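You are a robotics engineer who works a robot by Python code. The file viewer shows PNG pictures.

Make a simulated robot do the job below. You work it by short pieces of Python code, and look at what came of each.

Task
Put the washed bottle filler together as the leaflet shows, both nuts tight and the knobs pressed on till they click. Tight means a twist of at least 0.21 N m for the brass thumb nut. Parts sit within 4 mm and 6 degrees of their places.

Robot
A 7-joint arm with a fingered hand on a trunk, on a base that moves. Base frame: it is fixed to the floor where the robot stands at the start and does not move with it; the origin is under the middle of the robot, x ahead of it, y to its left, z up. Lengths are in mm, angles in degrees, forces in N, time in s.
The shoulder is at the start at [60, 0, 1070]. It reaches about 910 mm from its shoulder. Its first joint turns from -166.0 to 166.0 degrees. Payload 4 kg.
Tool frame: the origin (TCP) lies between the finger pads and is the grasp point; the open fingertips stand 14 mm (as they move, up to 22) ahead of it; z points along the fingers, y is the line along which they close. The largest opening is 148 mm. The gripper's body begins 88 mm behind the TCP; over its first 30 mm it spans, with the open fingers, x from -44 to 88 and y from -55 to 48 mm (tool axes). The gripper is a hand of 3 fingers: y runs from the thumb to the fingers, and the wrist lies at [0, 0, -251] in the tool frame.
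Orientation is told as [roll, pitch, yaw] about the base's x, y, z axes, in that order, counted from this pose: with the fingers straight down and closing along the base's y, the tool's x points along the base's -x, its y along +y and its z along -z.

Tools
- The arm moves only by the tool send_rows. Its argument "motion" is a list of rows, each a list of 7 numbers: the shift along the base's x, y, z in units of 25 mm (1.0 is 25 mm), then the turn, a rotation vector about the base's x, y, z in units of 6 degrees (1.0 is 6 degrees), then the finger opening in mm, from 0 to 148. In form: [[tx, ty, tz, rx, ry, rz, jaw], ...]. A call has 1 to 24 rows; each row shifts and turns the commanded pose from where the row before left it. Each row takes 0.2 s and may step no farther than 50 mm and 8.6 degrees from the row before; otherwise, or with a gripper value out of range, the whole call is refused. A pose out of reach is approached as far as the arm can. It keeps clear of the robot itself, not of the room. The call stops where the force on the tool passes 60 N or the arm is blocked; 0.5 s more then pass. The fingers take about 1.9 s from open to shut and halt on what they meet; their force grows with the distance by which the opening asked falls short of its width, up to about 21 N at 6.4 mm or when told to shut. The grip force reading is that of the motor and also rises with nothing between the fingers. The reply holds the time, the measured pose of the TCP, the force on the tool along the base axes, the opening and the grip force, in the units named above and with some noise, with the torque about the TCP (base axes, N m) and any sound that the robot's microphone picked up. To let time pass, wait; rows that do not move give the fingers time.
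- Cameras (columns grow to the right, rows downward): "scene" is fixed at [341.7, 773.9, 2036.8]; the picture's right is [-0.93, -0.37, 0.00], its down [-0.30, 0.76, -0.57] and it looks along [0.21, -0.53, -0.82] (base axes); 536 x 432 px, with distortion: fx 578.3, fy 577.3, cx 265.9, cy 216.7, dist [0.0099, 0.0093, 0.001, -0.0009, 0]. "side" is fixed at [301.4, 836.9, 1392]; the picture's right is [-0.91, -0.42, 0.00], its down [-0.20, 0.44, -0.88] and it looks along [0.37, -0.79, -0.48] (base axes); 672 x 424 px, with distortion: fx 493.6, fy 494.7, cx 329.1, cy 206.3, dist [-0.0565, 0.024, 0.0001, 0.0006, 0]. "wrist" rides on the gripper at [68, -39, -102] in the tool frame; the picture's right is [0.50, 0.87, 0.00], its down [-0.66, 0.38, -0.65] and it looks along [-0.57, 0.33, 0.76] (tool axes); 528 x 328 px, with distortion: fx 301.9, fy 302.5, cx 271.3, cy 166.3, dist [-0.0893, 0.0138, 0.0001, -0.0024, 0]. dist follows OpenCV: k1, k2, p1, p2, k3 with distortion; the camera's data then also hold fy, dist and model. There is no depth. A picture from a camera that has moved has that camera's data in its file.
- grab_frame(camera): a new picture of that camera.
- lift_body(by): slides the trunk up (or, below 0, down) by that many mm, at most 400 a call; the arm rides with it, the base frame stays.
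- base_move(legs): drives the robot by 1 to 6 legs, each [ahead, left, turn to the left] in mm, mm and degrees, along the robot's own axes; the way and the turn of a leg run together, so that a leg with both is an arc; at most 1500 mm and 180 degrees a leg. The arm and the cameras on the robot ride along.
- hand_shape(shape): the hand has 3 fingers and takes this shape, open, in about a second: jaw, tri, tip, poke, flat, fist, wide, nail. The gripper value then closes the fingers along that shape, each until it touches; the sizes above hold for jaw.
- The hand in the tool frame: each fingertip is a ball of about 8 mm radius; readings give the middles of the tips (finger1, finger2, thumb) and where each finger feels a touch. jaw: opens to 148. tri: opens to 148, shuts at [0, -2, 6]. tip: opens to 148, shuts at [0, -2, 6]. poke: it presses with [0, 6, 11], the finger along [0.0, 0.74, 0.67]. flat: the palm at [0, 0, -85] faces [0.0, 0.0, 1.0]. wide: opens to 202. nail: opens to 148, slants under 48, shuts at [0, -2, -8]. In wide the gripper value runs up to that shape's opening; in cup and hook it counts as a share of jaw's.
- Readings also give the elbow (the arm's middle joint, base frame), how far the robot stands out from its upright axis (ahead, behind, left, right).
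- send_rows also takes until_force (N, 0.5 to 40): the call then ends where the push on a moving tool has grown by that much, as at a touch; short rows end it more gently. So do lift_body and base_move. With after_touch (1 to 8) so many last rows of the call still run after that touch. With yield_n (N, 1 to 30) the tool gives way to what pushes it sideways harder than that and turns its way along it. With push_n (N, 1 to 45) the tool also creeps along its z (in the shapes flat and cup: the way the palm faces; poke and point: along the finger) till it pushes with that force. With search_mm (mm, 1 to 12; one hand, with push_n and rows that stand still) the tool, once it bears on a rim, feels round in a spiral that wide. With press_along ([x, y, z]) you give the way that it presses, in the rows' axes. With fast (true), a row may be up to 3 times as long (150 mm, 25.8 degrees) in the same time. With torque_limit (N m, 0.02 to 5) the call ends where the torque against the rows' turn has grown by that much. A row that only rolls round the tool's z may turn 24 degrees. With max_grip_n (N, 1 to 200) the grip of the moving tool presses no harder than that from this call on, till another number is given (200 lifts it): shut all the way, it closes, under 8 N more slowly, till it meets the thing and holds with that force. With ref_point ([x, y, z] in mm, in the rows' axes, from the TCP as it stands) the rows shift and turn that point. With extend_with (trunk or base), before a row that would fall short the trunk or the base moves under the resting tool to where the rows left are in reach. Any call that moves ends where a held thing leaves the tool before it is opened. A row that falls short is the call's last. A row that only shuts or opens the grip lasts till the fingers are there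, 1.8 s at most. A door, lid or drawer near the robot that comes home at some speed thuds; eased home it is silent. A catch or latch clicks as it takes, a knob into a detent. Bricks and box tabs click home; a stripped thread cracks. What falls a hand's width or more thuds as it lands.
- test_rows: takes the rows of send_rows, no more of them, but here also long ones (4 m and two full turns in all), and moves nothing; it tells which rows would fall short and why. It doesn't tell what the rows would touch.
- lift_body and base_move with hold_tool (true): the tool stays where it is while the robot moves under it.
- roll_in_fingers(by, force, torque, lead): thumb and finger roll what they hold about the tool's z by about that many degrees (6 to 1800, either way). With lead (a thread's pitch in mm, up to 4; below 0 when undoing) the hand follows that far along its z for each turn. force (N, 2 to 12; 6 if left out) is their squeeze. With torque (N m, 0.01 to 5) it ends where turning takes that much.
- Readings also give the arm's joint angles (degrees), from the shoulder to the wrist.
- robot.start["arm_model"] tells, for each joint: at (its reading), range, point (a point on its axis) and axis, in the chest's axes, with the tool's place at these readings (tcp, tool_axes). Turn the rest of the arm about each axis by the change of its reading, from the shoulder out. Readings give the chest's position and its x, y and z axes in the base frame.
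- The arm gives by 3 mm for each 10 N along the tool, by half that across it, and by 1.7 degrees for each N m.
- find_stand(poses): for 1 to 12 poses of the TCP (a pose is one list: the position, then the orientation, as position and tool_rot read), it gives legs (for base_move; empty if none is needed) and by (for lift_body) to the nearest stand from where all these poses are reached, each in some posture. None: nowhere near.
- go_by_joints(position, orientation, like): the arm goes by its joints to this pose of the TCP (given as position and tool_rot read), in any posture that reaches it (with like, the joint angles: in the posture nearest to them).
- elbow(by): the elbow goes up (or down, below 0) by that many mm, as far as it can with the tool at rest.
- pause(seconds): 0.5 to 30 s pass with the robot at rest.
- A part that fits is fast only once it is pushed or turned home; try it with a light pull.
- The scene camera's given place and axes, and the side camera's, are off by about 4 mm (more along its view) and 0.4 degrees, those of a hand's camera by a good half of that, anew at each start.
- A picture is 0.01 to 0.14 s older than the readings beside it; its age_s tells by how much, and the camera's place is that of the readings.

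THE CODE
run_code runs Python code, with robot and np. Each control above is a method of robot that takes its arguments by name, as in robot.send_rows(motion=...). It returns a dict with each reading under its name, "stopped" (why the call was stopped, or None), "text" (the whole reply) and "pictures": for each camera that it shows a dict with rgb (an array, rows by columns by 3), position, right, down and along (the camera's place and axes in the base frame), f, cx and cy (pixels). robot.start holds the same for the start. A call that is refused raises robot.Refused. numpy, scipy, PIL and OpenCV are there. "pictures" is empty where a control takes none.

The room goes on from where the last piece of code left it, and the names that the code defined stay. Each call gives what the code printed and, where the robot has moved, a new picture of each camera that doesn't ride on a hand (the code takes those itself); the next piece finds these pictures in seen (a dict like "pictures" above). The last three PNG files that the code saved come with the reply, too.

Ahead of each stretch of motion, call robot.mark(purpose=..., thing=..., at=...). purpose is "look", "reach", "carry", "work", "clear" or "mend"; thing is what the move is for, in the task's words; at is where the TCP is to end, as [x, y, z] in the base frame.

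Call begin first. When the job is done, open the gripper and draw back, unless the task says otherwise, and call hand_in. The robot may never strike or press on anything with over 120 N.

Request:
begin()

```text
The code runs in /workdir/runs/start0.
t: 0.0
position: [286.3, -191.6, 1086.9]
tool_rot: [0.0, 0.0, -0.1]
ft_force: [0.4, 0.9, 0.0]
torque: [0.01, -0.01, -0.03]
grip_width: 148.0
grasp_force: 0.0
shape: jaw
fingertips: [[71.2, 41.2, 5.9], [-71.0, 40.8, 5.5], [-0.8, -82.2, 6.6]]
joint angles: [-30.5, -21.3, -56.1, 118.6, -18.2, 74.4, -108.6]
elbow: [-12.9, -78.6, 1392.7]
trunk travel left (down, up): [-505.0, 85.0]
robot x, y, heading: [-4.2, 1.8, 0.2]
stands out: [369.0, 285.0, 316.0, 283.0]
chest position: [0.4, -0.7, 1069.5]
chest axes: [[1.0, 0.0, 0.0], [0.0, 1.0, 0.0], [0.0, 0.0, 1.0]]
at 0 s; pictures: scene, side
```

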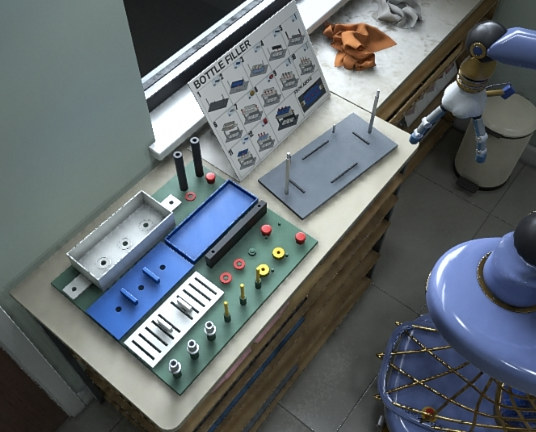

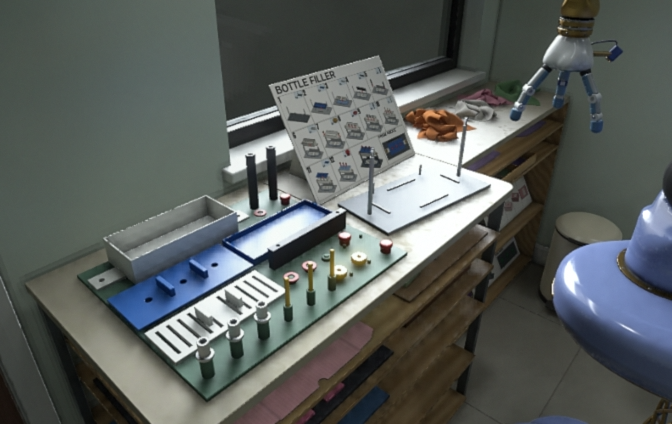

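```python
from PIL import Image
import cv2, os
print(robot.start.keys())
for k,v in robot.start.items():
    if k not in ('pictures',): print(k, v)
P=robot.start['pictures']
for k,v in P.items():
    print(k,{a:(b if a!='rgb' else b.shape) for a,b in v.items()})
def crop(img,box,s,name):
    im=Image.fromarray(img).crop(box)
    im=im.resize((int(im.width*s),int(im.height*s)),Image.LANCZOS); im.save(name)
crop(P['scene']['rgb'],(180,0,340,190),6,'a.png')
crop(P['side']['rgb'],(260,50,425,210),6,'b.png')
w=robot.grab_frame(camera='wrist')
print(w.keys())
Image.fromarray(w['pictures']['wrist']['rgb']).resize((1056,656),Image.LANCZOS).save('c.png')
```

```text
dict_keys(['stopped', 'text', 't', 'position', 'tool_rot', 'ft_force', 'torque', 'grip_width', 'grasp_force', 'shape', 'fingertips', 'joint angles', 'elbow', 'trunk travel left (down, up)', 'robot x, y, heading', 'stands out', 'chest position', 'chest axes', 'pictures', 'arm_model'])
stopped None
text t: 0.0
position: [286.3, -191.6, 1086.9]
tool_rot: [0.0, 0.0, -0.1]
ft_force: [0.4, 0.9, 0.0]
torque: [0.01, -0.01, -0.03]
grip_width: 148.0
grasp_force: 0.0
shape: jaw
fingertips: [[71.2, 41.2, 5.9], [-71.0, 40.8, 5.5], [-0.8, -82.2, 6.6]]
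joint angles: [-30.5, -21.3, -56.1, 118.6, -18.2, 74.4, -108.6]
elbow: [-12.9, -78.6, 1392.7]
trunk travel left (down, up): [-505.0, 85.0]
robot x, y, heading: [-4.2, 1.8, 0.2]
stands out: [369.0, 285.0, 316.0, 283.0]
chest position: [0.4, -0.7, 1069.5]
chest axes: [[1.0, 0.0, 0.0], [0.0, 1.0, 0.0], [0.0, 0.0, 1.0]]
t 0.0
position [286.3, -191.6, 1086.9]
tool_rot [0.0, 0.0, -0.1]
ft_force [0.4, 0.9, 0.0]
torque [0.01, -0.01, -0.03]
grip_width 148.0
grasp_force 0.0
shape jaw
fingertips [[71.2, 41.2, 5.9], [-71.0, 40.8, 5.5], [-0.8, -82.2, 6.6]]
joint angles [-30.5, -21.3, -56.1, 118.6, -18.2, 74.4, -108.6]
elbow [-12.9, -78.6, 1392.7]
trunk travel left (down, up) [-505.0, 85.0]
robot x, y, heading [-4.2, 1.8, 0.2]
stands out [369.0, 285.0, 316.0, 283.0]
chest position [0.4, -0.7, 1069.5]
chest axes [[1.0, 0.0, 0.0], [0.0, 1.0, 0.0], [0.0, 0.0, 1.0]]
arm_model {'at': [-30.53, -21.3, -56.14, 118.62, -18.25, 74.42, -108.65], 'range': [[-164.0, 164.0], [-84.0, 118.0], [-147.0, 147.0], [2.0, 147.0], [-164.0, 164.0], [-115.0, 115.0], [-172.0, 172.0]], 'point': [[60.0, 0.0, -161.7], [60.0, 0.0, 0.2], [28.4, -18.6, 94.3], [-13.5, -78.6, 321.2], [86.1, -124.3, 326.8], [286.8, -192.0, 267.7], [286.8, -192.0, 197.7]], 'axis': [[0.0, 0.0, -1.0], [-0.508, 0.8613, 0.0], [-0.3128, -0.1845, 0.9317], [0.3834, 0.8729, 0.3016], [0.9126, -0.308, -0.2688], [0.3198, 0.9475, 0.0], [-0.0002, 0.0001, -1.0]], 'slides': [False, False, False, False, False, False, False], 'tcp': [286.7, -192.0, 17.0], 'tool_axes': [[-1.0, 0.0, 0.0002], [0.0, 1.0, 0.0001], [-0.0002, 0.0001, -1.0]]}
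scene {'position': array([ 341.7,  773.9, 2036.8]), 'right': array([-0.9291, -0.3699,  0.    ]), 'down': array([-0.3039,  0.7634, -0.57  ]), 'along': array([ 0.2108, -0.5296, -0.8216]), 'f': 578.3, 'cx': 265.9, 'cy': 216.7, 'fy': 577.3, 'dist': array([ 0.0099,  0.0093,  0.001 , -0.0009,  0.    ]), 'model': 'radial', 'age_s': 0.034, 'rgb': (432, 536, 3)}
wrist {'position': array([ 218.5, -231.7, 1188.9]), 'right': array([-0.4998,  0.8661, -0.001 ]), 'down': array([0.6543, 0.3783, 0.6548]), 'along': array([ 0.5675,  0.3266, -0.7558]), 'f': 301.9, 'cx': 271.3, 'cy': 166.3, 'fy': 302.5, 'dist': array([-0.0893,  0.0138,  0.0001, -0.0024,  0.    ]), 'model': 'radial', 'age_s': 0.049, 'rgb': (328, 528, 3)}
side {'position': array([ 301.4,  836.9, 1392. ]), 'right': array([-0.9071, -0.421 ,  0.    ]), 'down': array([-0.2038,  0.4392, -0.875 ]), 'along': array([ 0.3683, -0.7937, -0.4842]), 'f': 493.6, 'cx': 329.1, 'cy': 206.3, 'fy': 494.7, 'dist': array([-0.0565,  0.024 ,  0.0001,  0.0006,  0.    ]), 'model': 'radial', 'age_s': 0.02, 'rgb': (424, 672, 3)}
dict_keys(['stopped', 'text', 'taken', 'pictures'])
at 0 s; pictures: a.png, b.png, c.png
```

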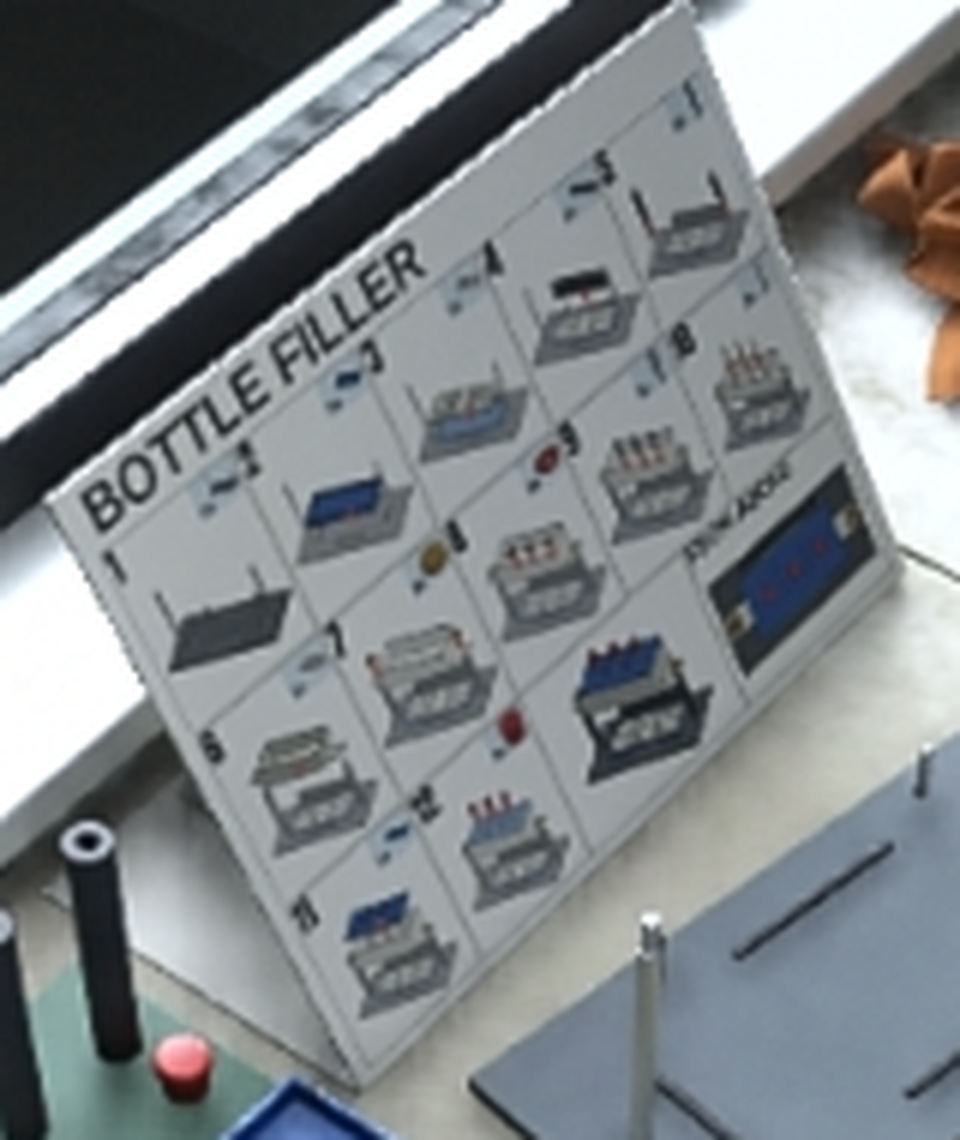

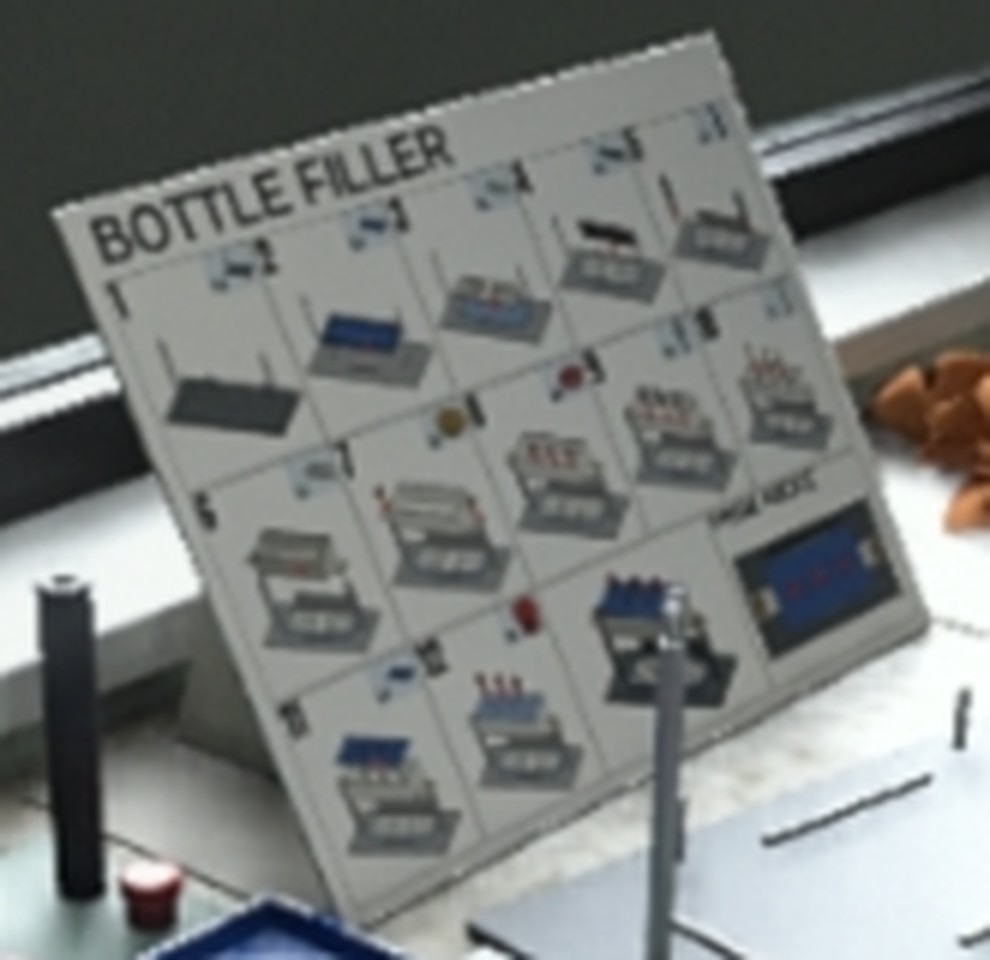

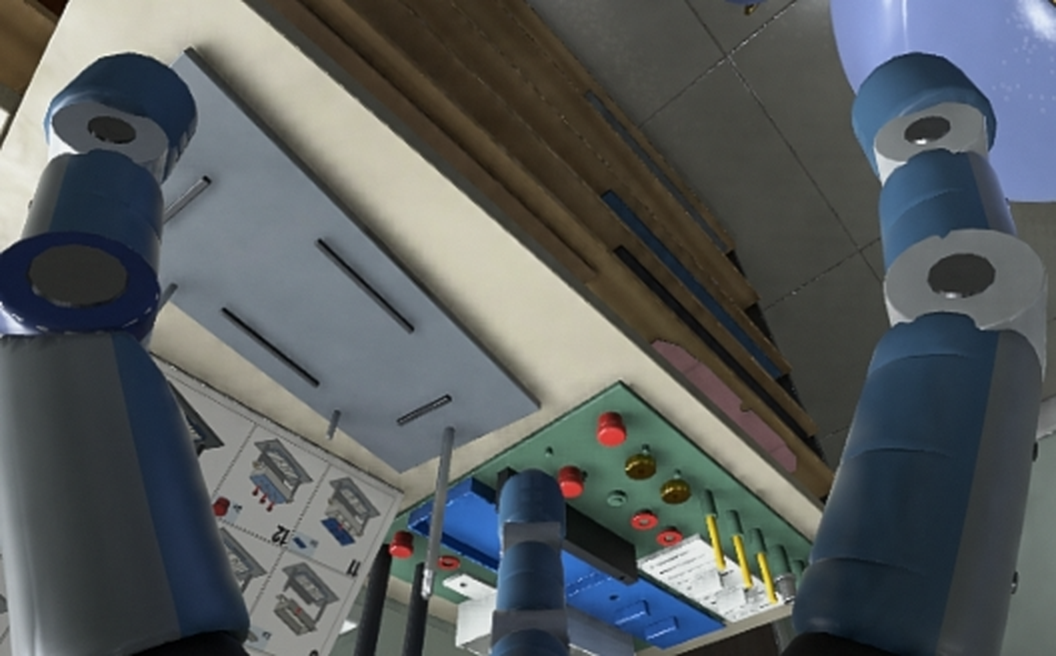

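```python
import time
def grab(cam,n=1):
    ps=[robot.grab_frame(camera=cam)['pictures'][cam] for i in range(n)]
    p=dict(ps[-1]); p['rgb']=np.mean([q['rgb'].astype(np.float32) for q in ps],0).round().astype(np.uint8)
    p['rgbf']=np.mean([q['rgb'].astype(np.float32) for q in ps],0)
    for k in ('position','right','down','along'):
        p[k]=np.mean([np.array(q[k],float) for q in ps],0)
    return p
def KD(p):
    return np.array([[p['f'],0,p['cx']],[0,p['fy'],p['cy']],[0,0,1.]]),np.array(p['dist'],float)
def Rc(p):
    R=np.array([p['right'],p['down'],p['along']],float)
    u,s,vt=np.linalg.svd(R); return u@vt
def proj(p,X):
    X=np.atleast_2d(np.array(X,float)); K,D=KD(p)
    c=(X-p['position'])@Rc(p).T
    uv,_=cv2.projectPoints(c,np.zeros(3),np.zeros(3),K,D); return uv.reshape(-1,2)
def ray(p,uv):
    K,D=KD(p); uv=np.array(uv,float).reshape(-1,1,2)
    n=cv2.undistortPointsIter(uv,K,D,None,None,(cv2.TERM_CRITERIA_COUNT|cv2.TERM_CRITERIA_EPS,50,1e-9)).reshape(-1,2)
    d=np.c_[n,np.ones(len(n))]@Rc(p); return d/np.linalg.norm(d,axis=1)[:,None]
def onz(p,uv,z):
    d=ray(p,uv); o=np.array(p['position'],float); t=(z-o[2])/d[:,2]; r=o+d*t[:,None]
    return r[0] if len(r)==1 else r
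def tri(*obs):
    A=np.zeros((3,3));b=np.zeros(3)
    for p,uv in obs:
        d=ray(p,uv)[0];M=np.eye(3)-np.outer(d,d);A+=M;b+=M@p['position']
    X=np.linalg.solve(A,b)
    return X,[np.round(proj(p,X)[0]-uv,2) for p,uv in obs]
from PIL import ImageDraw
def zoom(p,box,s,name,grid=10,pts=None,gamma=1.0):
    img=p['rgb'] if isinstance(p,dict) else p
    if gamma!=1: img=(255*(img/255.)**gamma).astype(np.uint8)
    im=Image.fromarray(img).crop(box)
    im=im.resize((int(im.width*s),int(im.height*s)),Image.BICUBIC)
    d=ImageDraw.Draw(im)
    if grid:
        for u in range((box[0]//grid+1)*grid,box[2],grid):
            x=(u-box[0]+.5)*s; d.line([(x,0),(x,8)],fill=(255,255,0)); d.text((x+2,8),str(u),fill=(255,255,0))
            for v in range((box[1]//grid+1)*grid,box[3],grid):
                y=(v-box[1]+.5)*s; d.point([(x,y),(x+1,y),(x,y+1),(x-1,y),(x,y-1)],fill=(255,0,255))
        for v in range((box[1]//grid+1)*grid,box[3],grid):
            y=(v-box[1]+.5)*s; d.line([(0,y),(8,y)],fill=(255,255,0)); d.text((10,y-5),str(v),fill=(255,255,0))
    if pts is not None:
        for u,v in pts:
            x=(u-box[0]+.5)*s;y=(v-box[1]+.5)*s; d.line([(x-4,y),(x+4,y)],fill=(0,255,0)); d.line([(x,y-4),(x,y+4)],fill=(0,255,0))
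    if name: im.save(name)
    return im
S0=grab('scene',12); D0=grab('side',12); W0=grab('wrist',6)
zoom(S0,(40,130,330,400),4,'a.png',grid=20)
zoom(D0,(60,130,420,410),3.5,'b.png',grid=20)
zoom(S0,(245,80,410,230),7,'c.png')
```

```text
at 0 s; pictures: a.png, b.png, c.png
```

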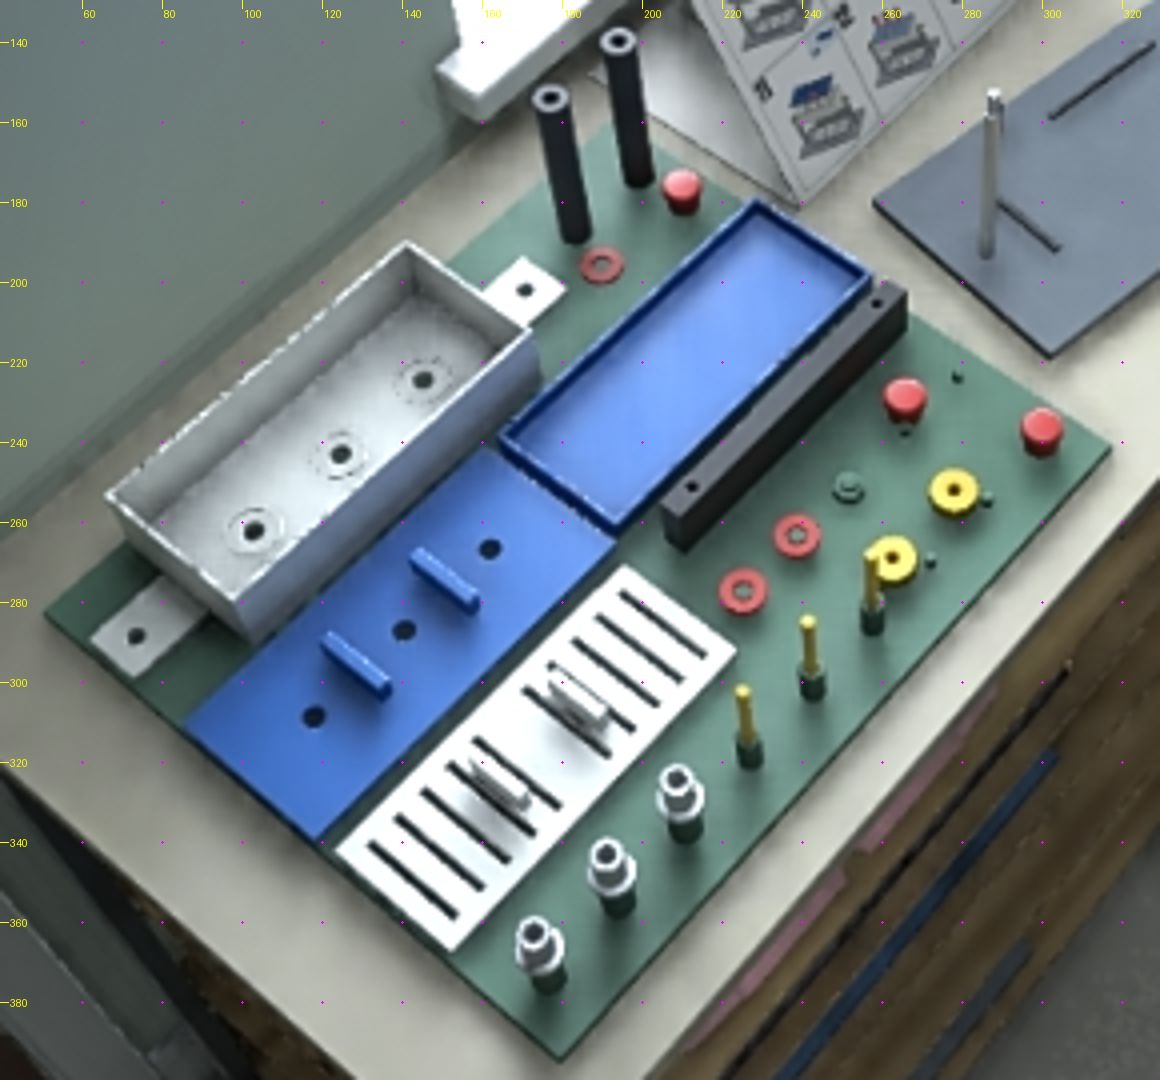

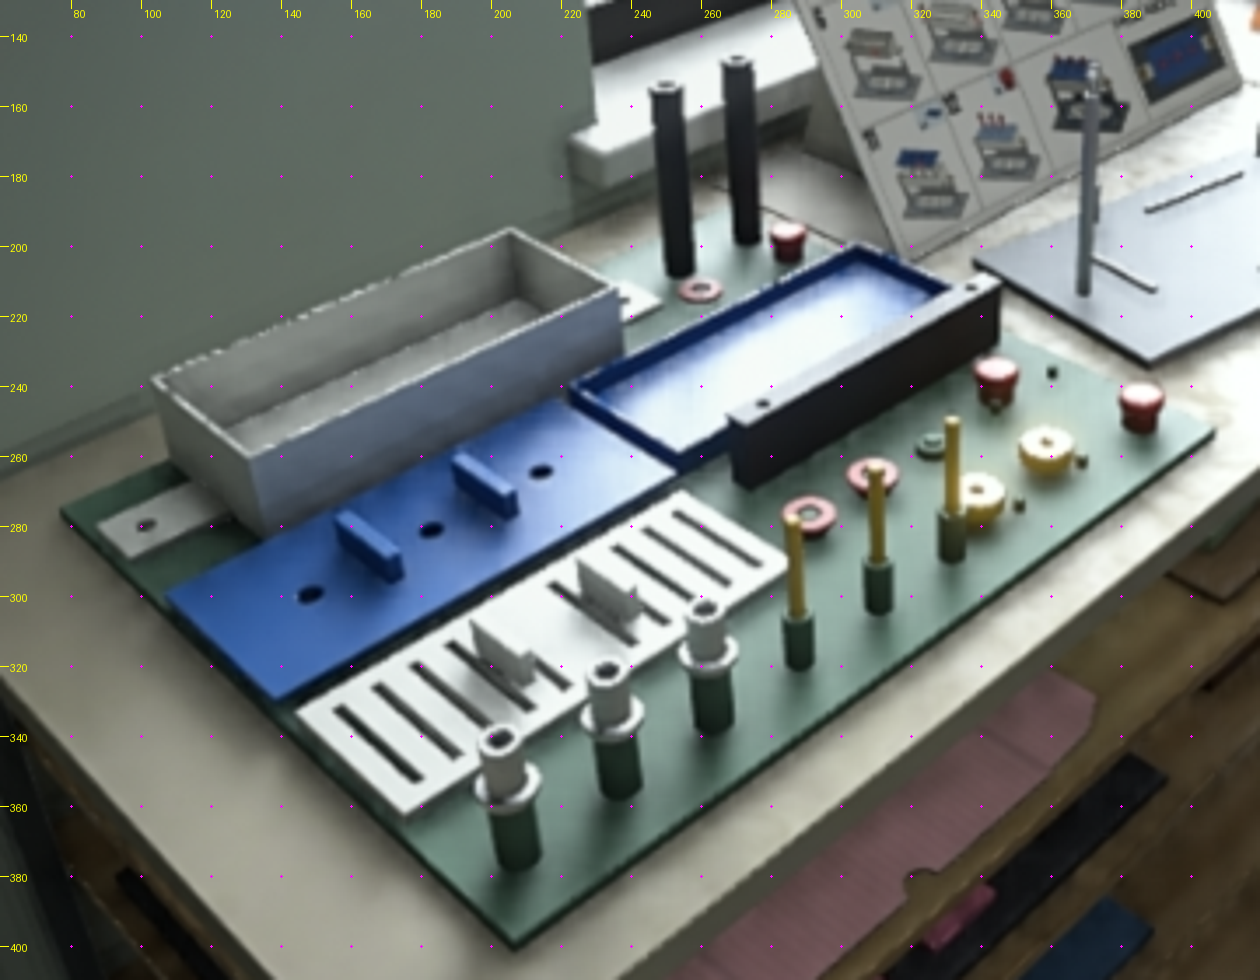

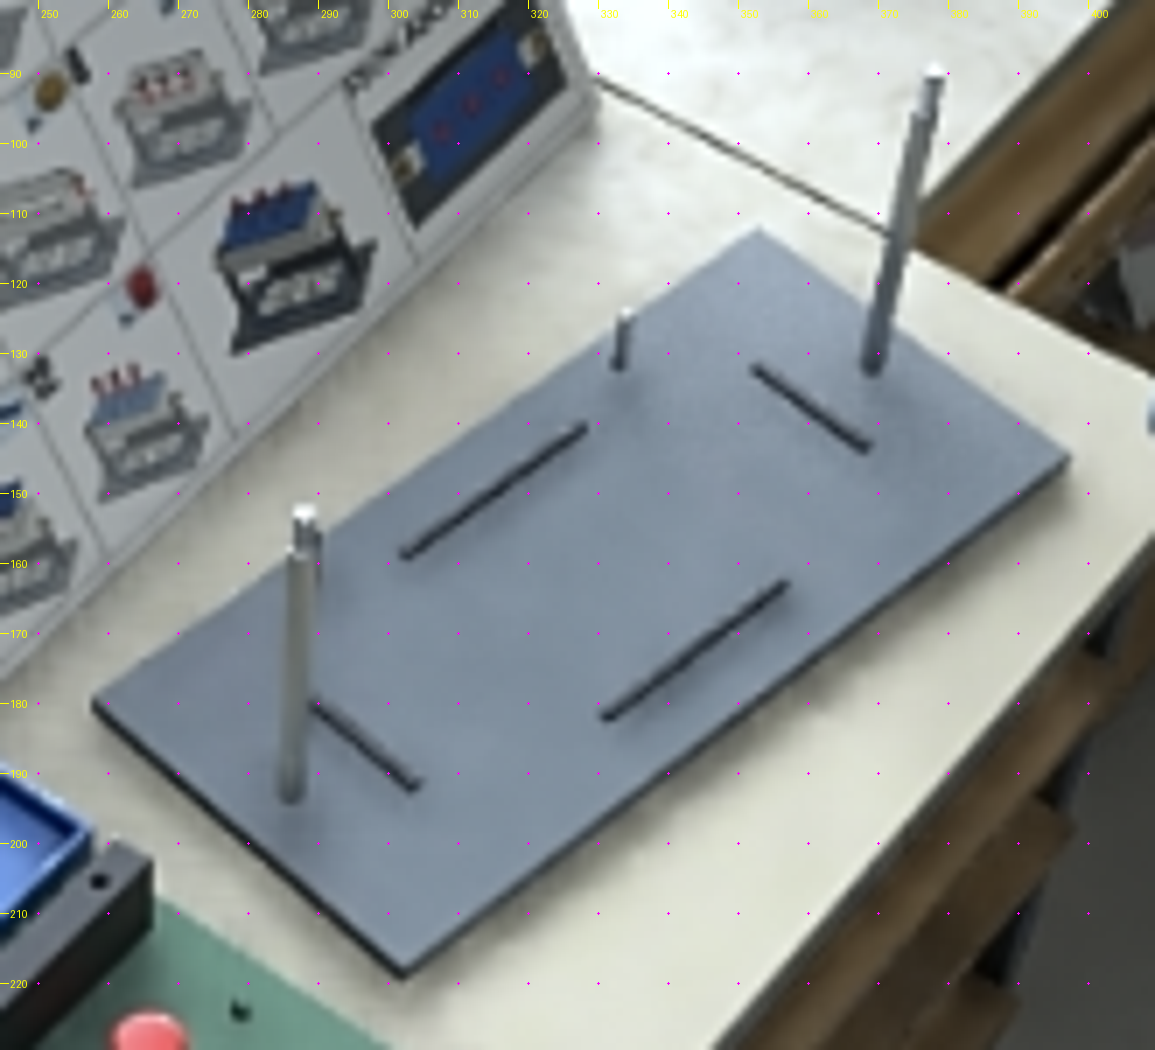

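```python
Ls=[(187.6,82.2),(294.8,-0.8),(330,94),(239.5,181)]
Ld=[(268.3,84.7),(378.5,54.7),(415,153.6),(318.8,204.3)]
LC=[]
for a,b in zip(Ls,Ld):
    X,e=tri((S0,a),(D0,b)); LC.append(X); print(X.round(1),e)
def rect(p,O,U,V,nu,nv):
    g=np.stack(np.meshgrid(np.linspace(0,1,nu),np.linspace(0,1,nv)),-1).reshape(-1,2)
    X=O+g[:,:1]*U+g[:,1:]*V
    uv=proj(p,X).reshape(nv,nu,2).astype(np.float32)
    return cv2.remap(p['rgb'],uv[...,0],uv[...,1],cv2.INTER_CUBIC)
for nm,p,L in (('a.png',S0,Ls),('b.png',D0,Ld)):
    H=cv2.getPerspectiveTransform(np.float32(L),np.float32([(0,0),(1300,0),(1300,1000),(0,1000)]))
    im=cv2.warpPerspective(p['rgb'],H,(1300,1000),flags=cv2.INTER_LANCZOS4)
    im=np.clip(im.astype(float)*1.4,0,255).astype(np.uint8)
    Image.fromarray(im).save(nm)
zoom(D0,(330,110,500,240),7,'c.png')
```

```text
[ 904.8 -132.  1086.6] [array([-0.64,  0.08]), array([ 0.66, -0.03])]
[ 777.5 -528.  1090.7] [array([-0.53,  0.  ]), array([ 0.5, -0. ])]
[ 640.6 -498.2  821.1] [array([0.12, 0.01]), array([-0.13, -0.  ])]
[759.4 -88.7 826.1] [array([ 0.46, -0.03]), array([-0.52,  0.01])]
at 0 s; pictures: a.png, b.png, c.png
```

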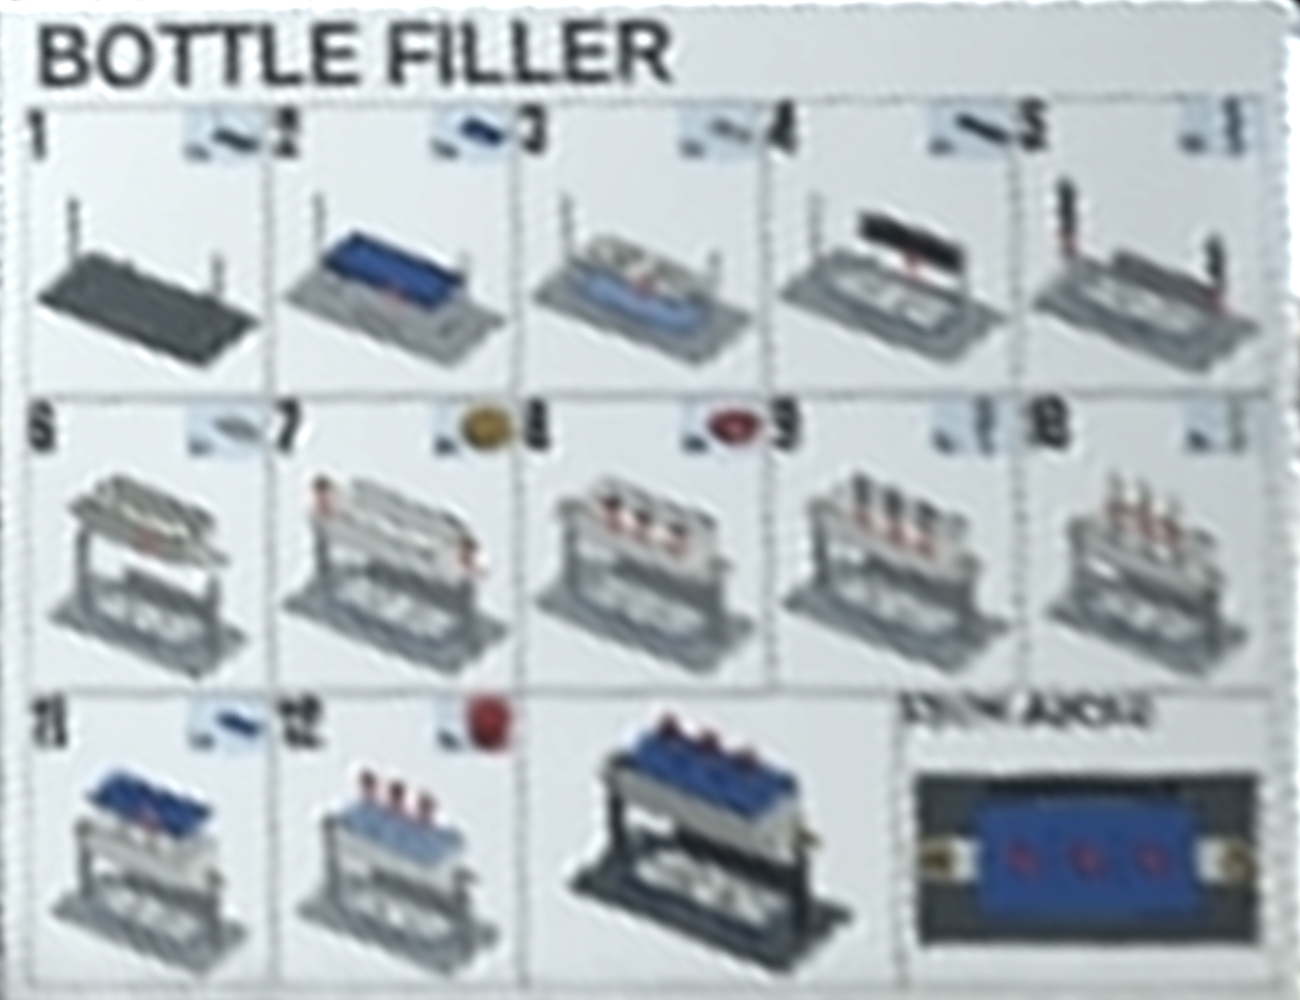

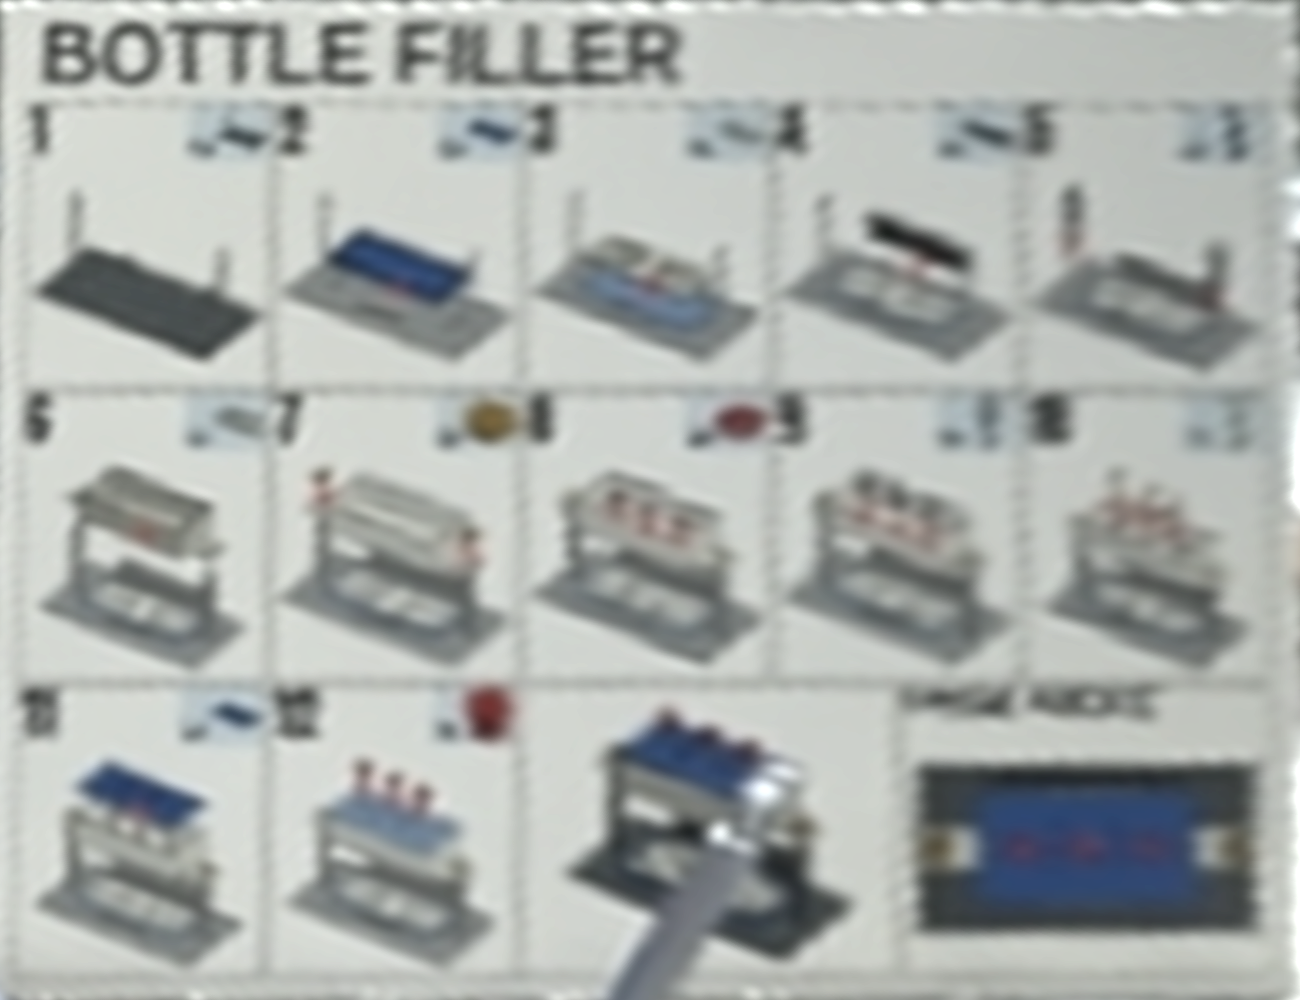

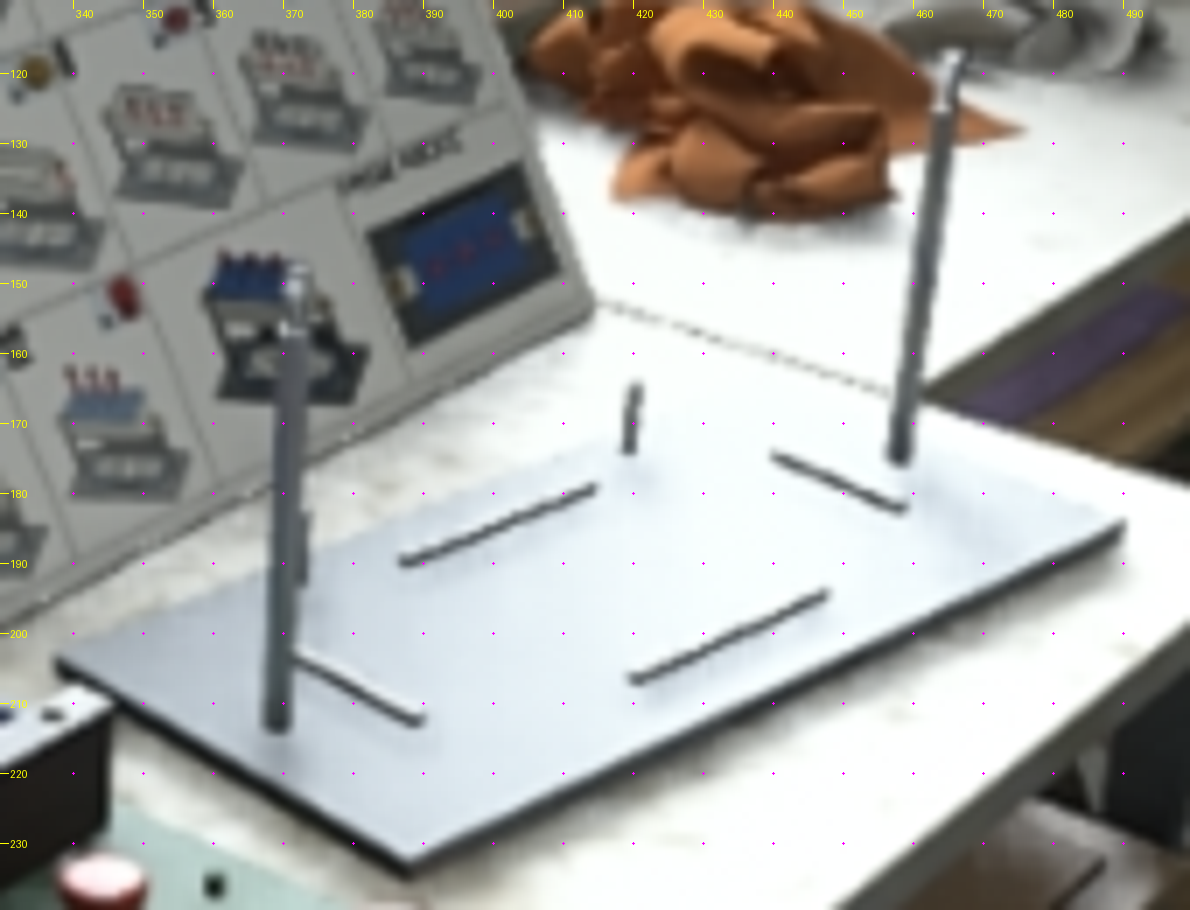

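```python
zoom(S0,(195,195,325,330),9,'a.png')
zoom(D0,(265,205,415,330),8,'b.png')
zoom(W0,(190,180,420,328),5.5,'c.png')
```

```text
at 0 s; pictures: a.png, b.png, c.png
```

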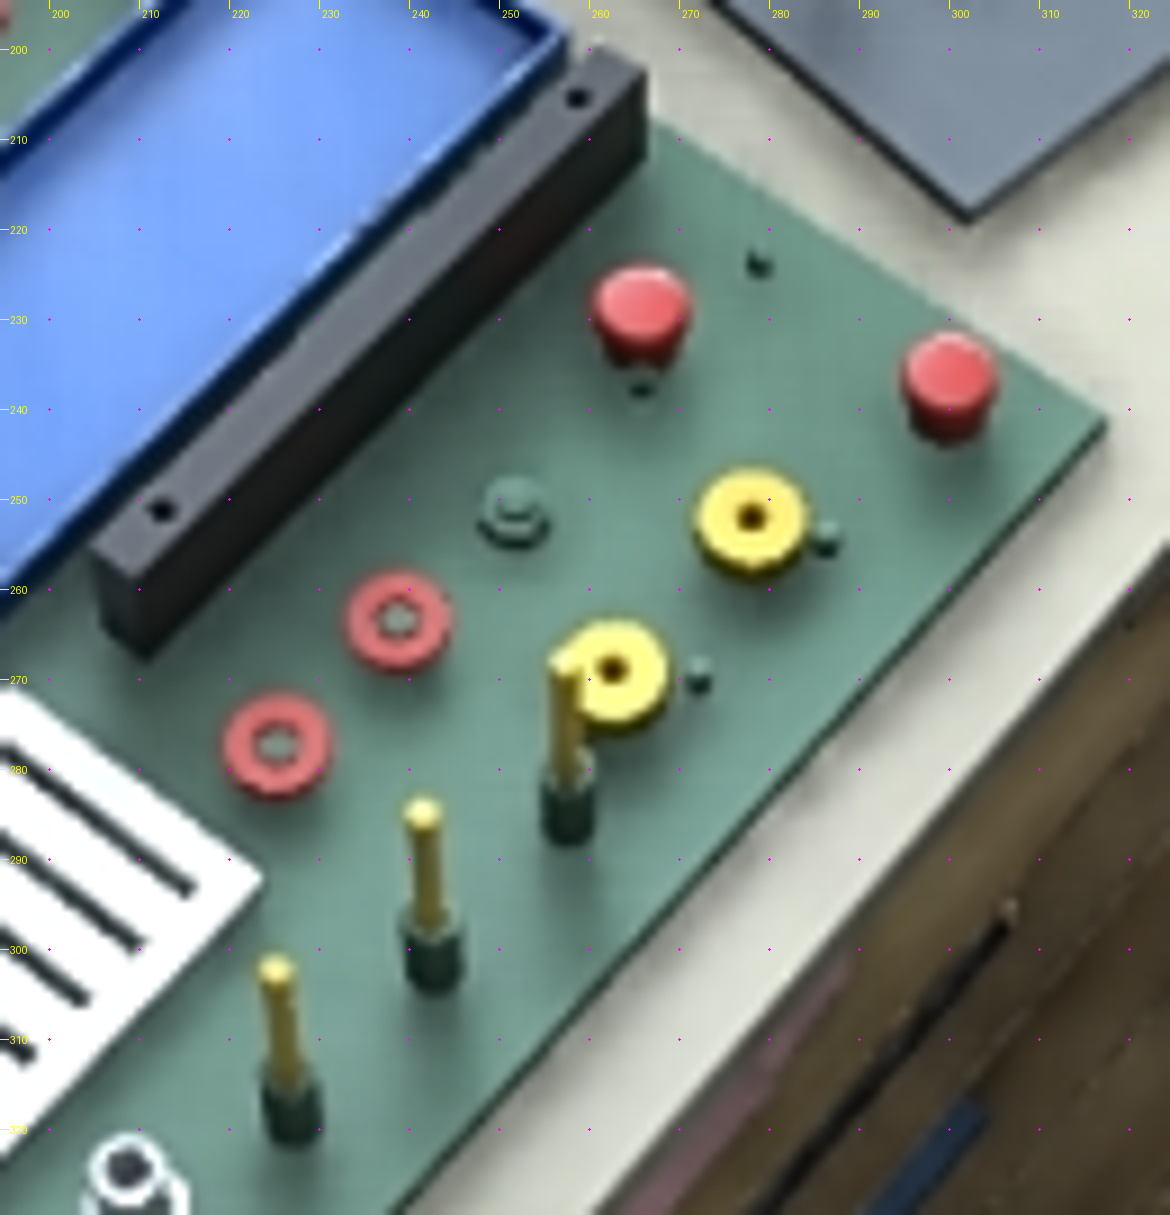

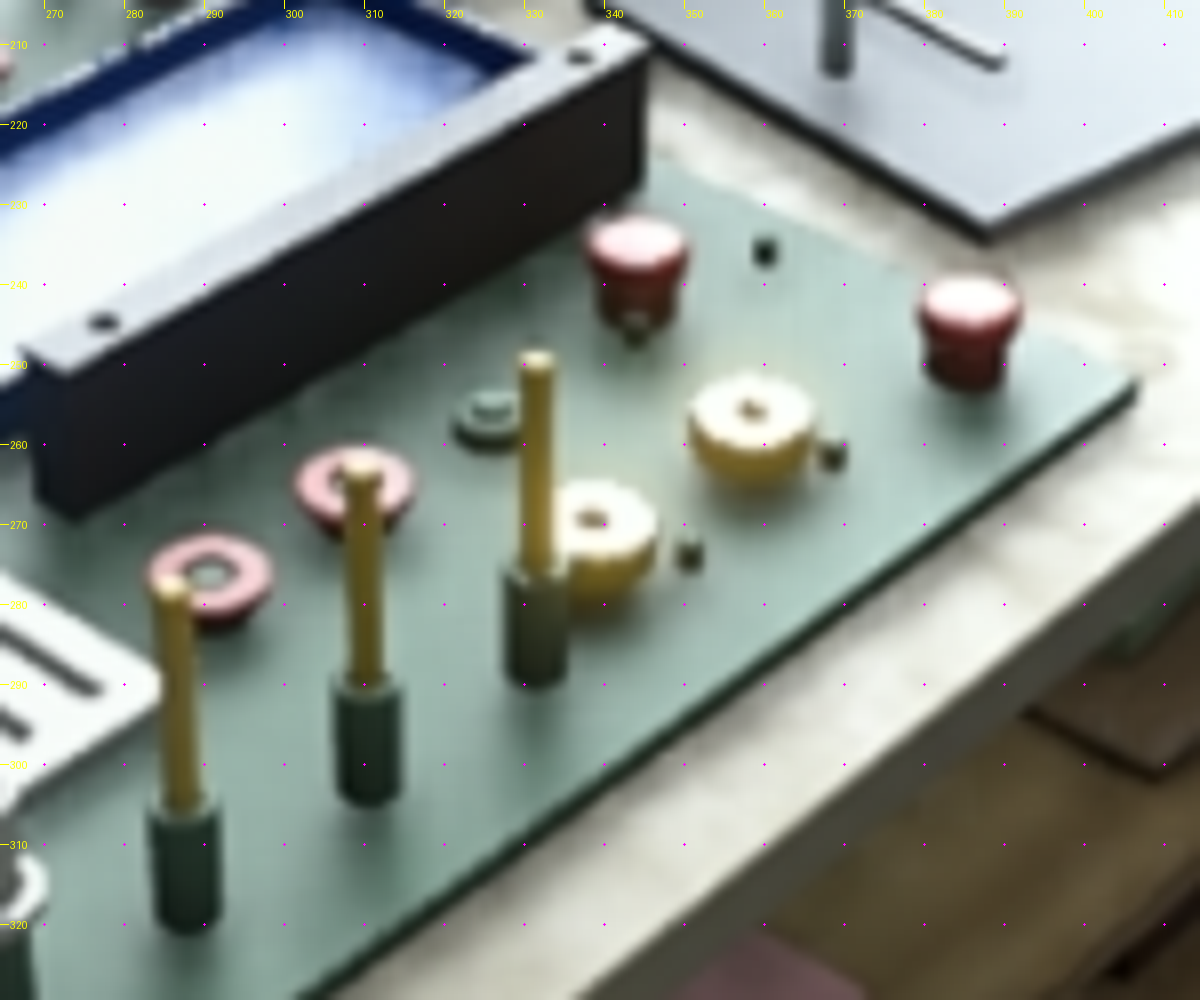

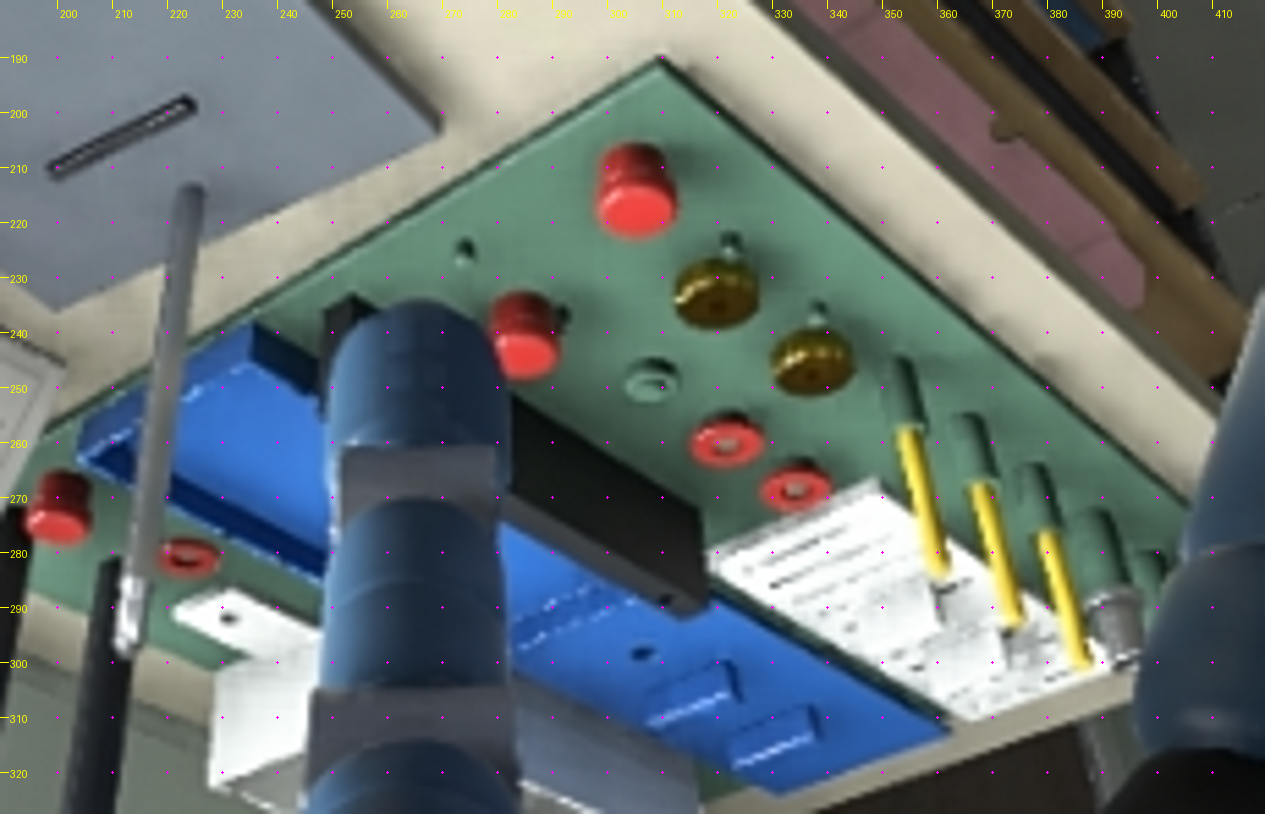

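```python
zoom(S0,(45,180,200,345),7,'a.png')
zoom(D0,(70,185,270,335),6,'b.png')
zoom(S0,(115,260,240,400),8,'c.png')
```

```text
at 0 s; pictures: a.png, b.png, c.png
```

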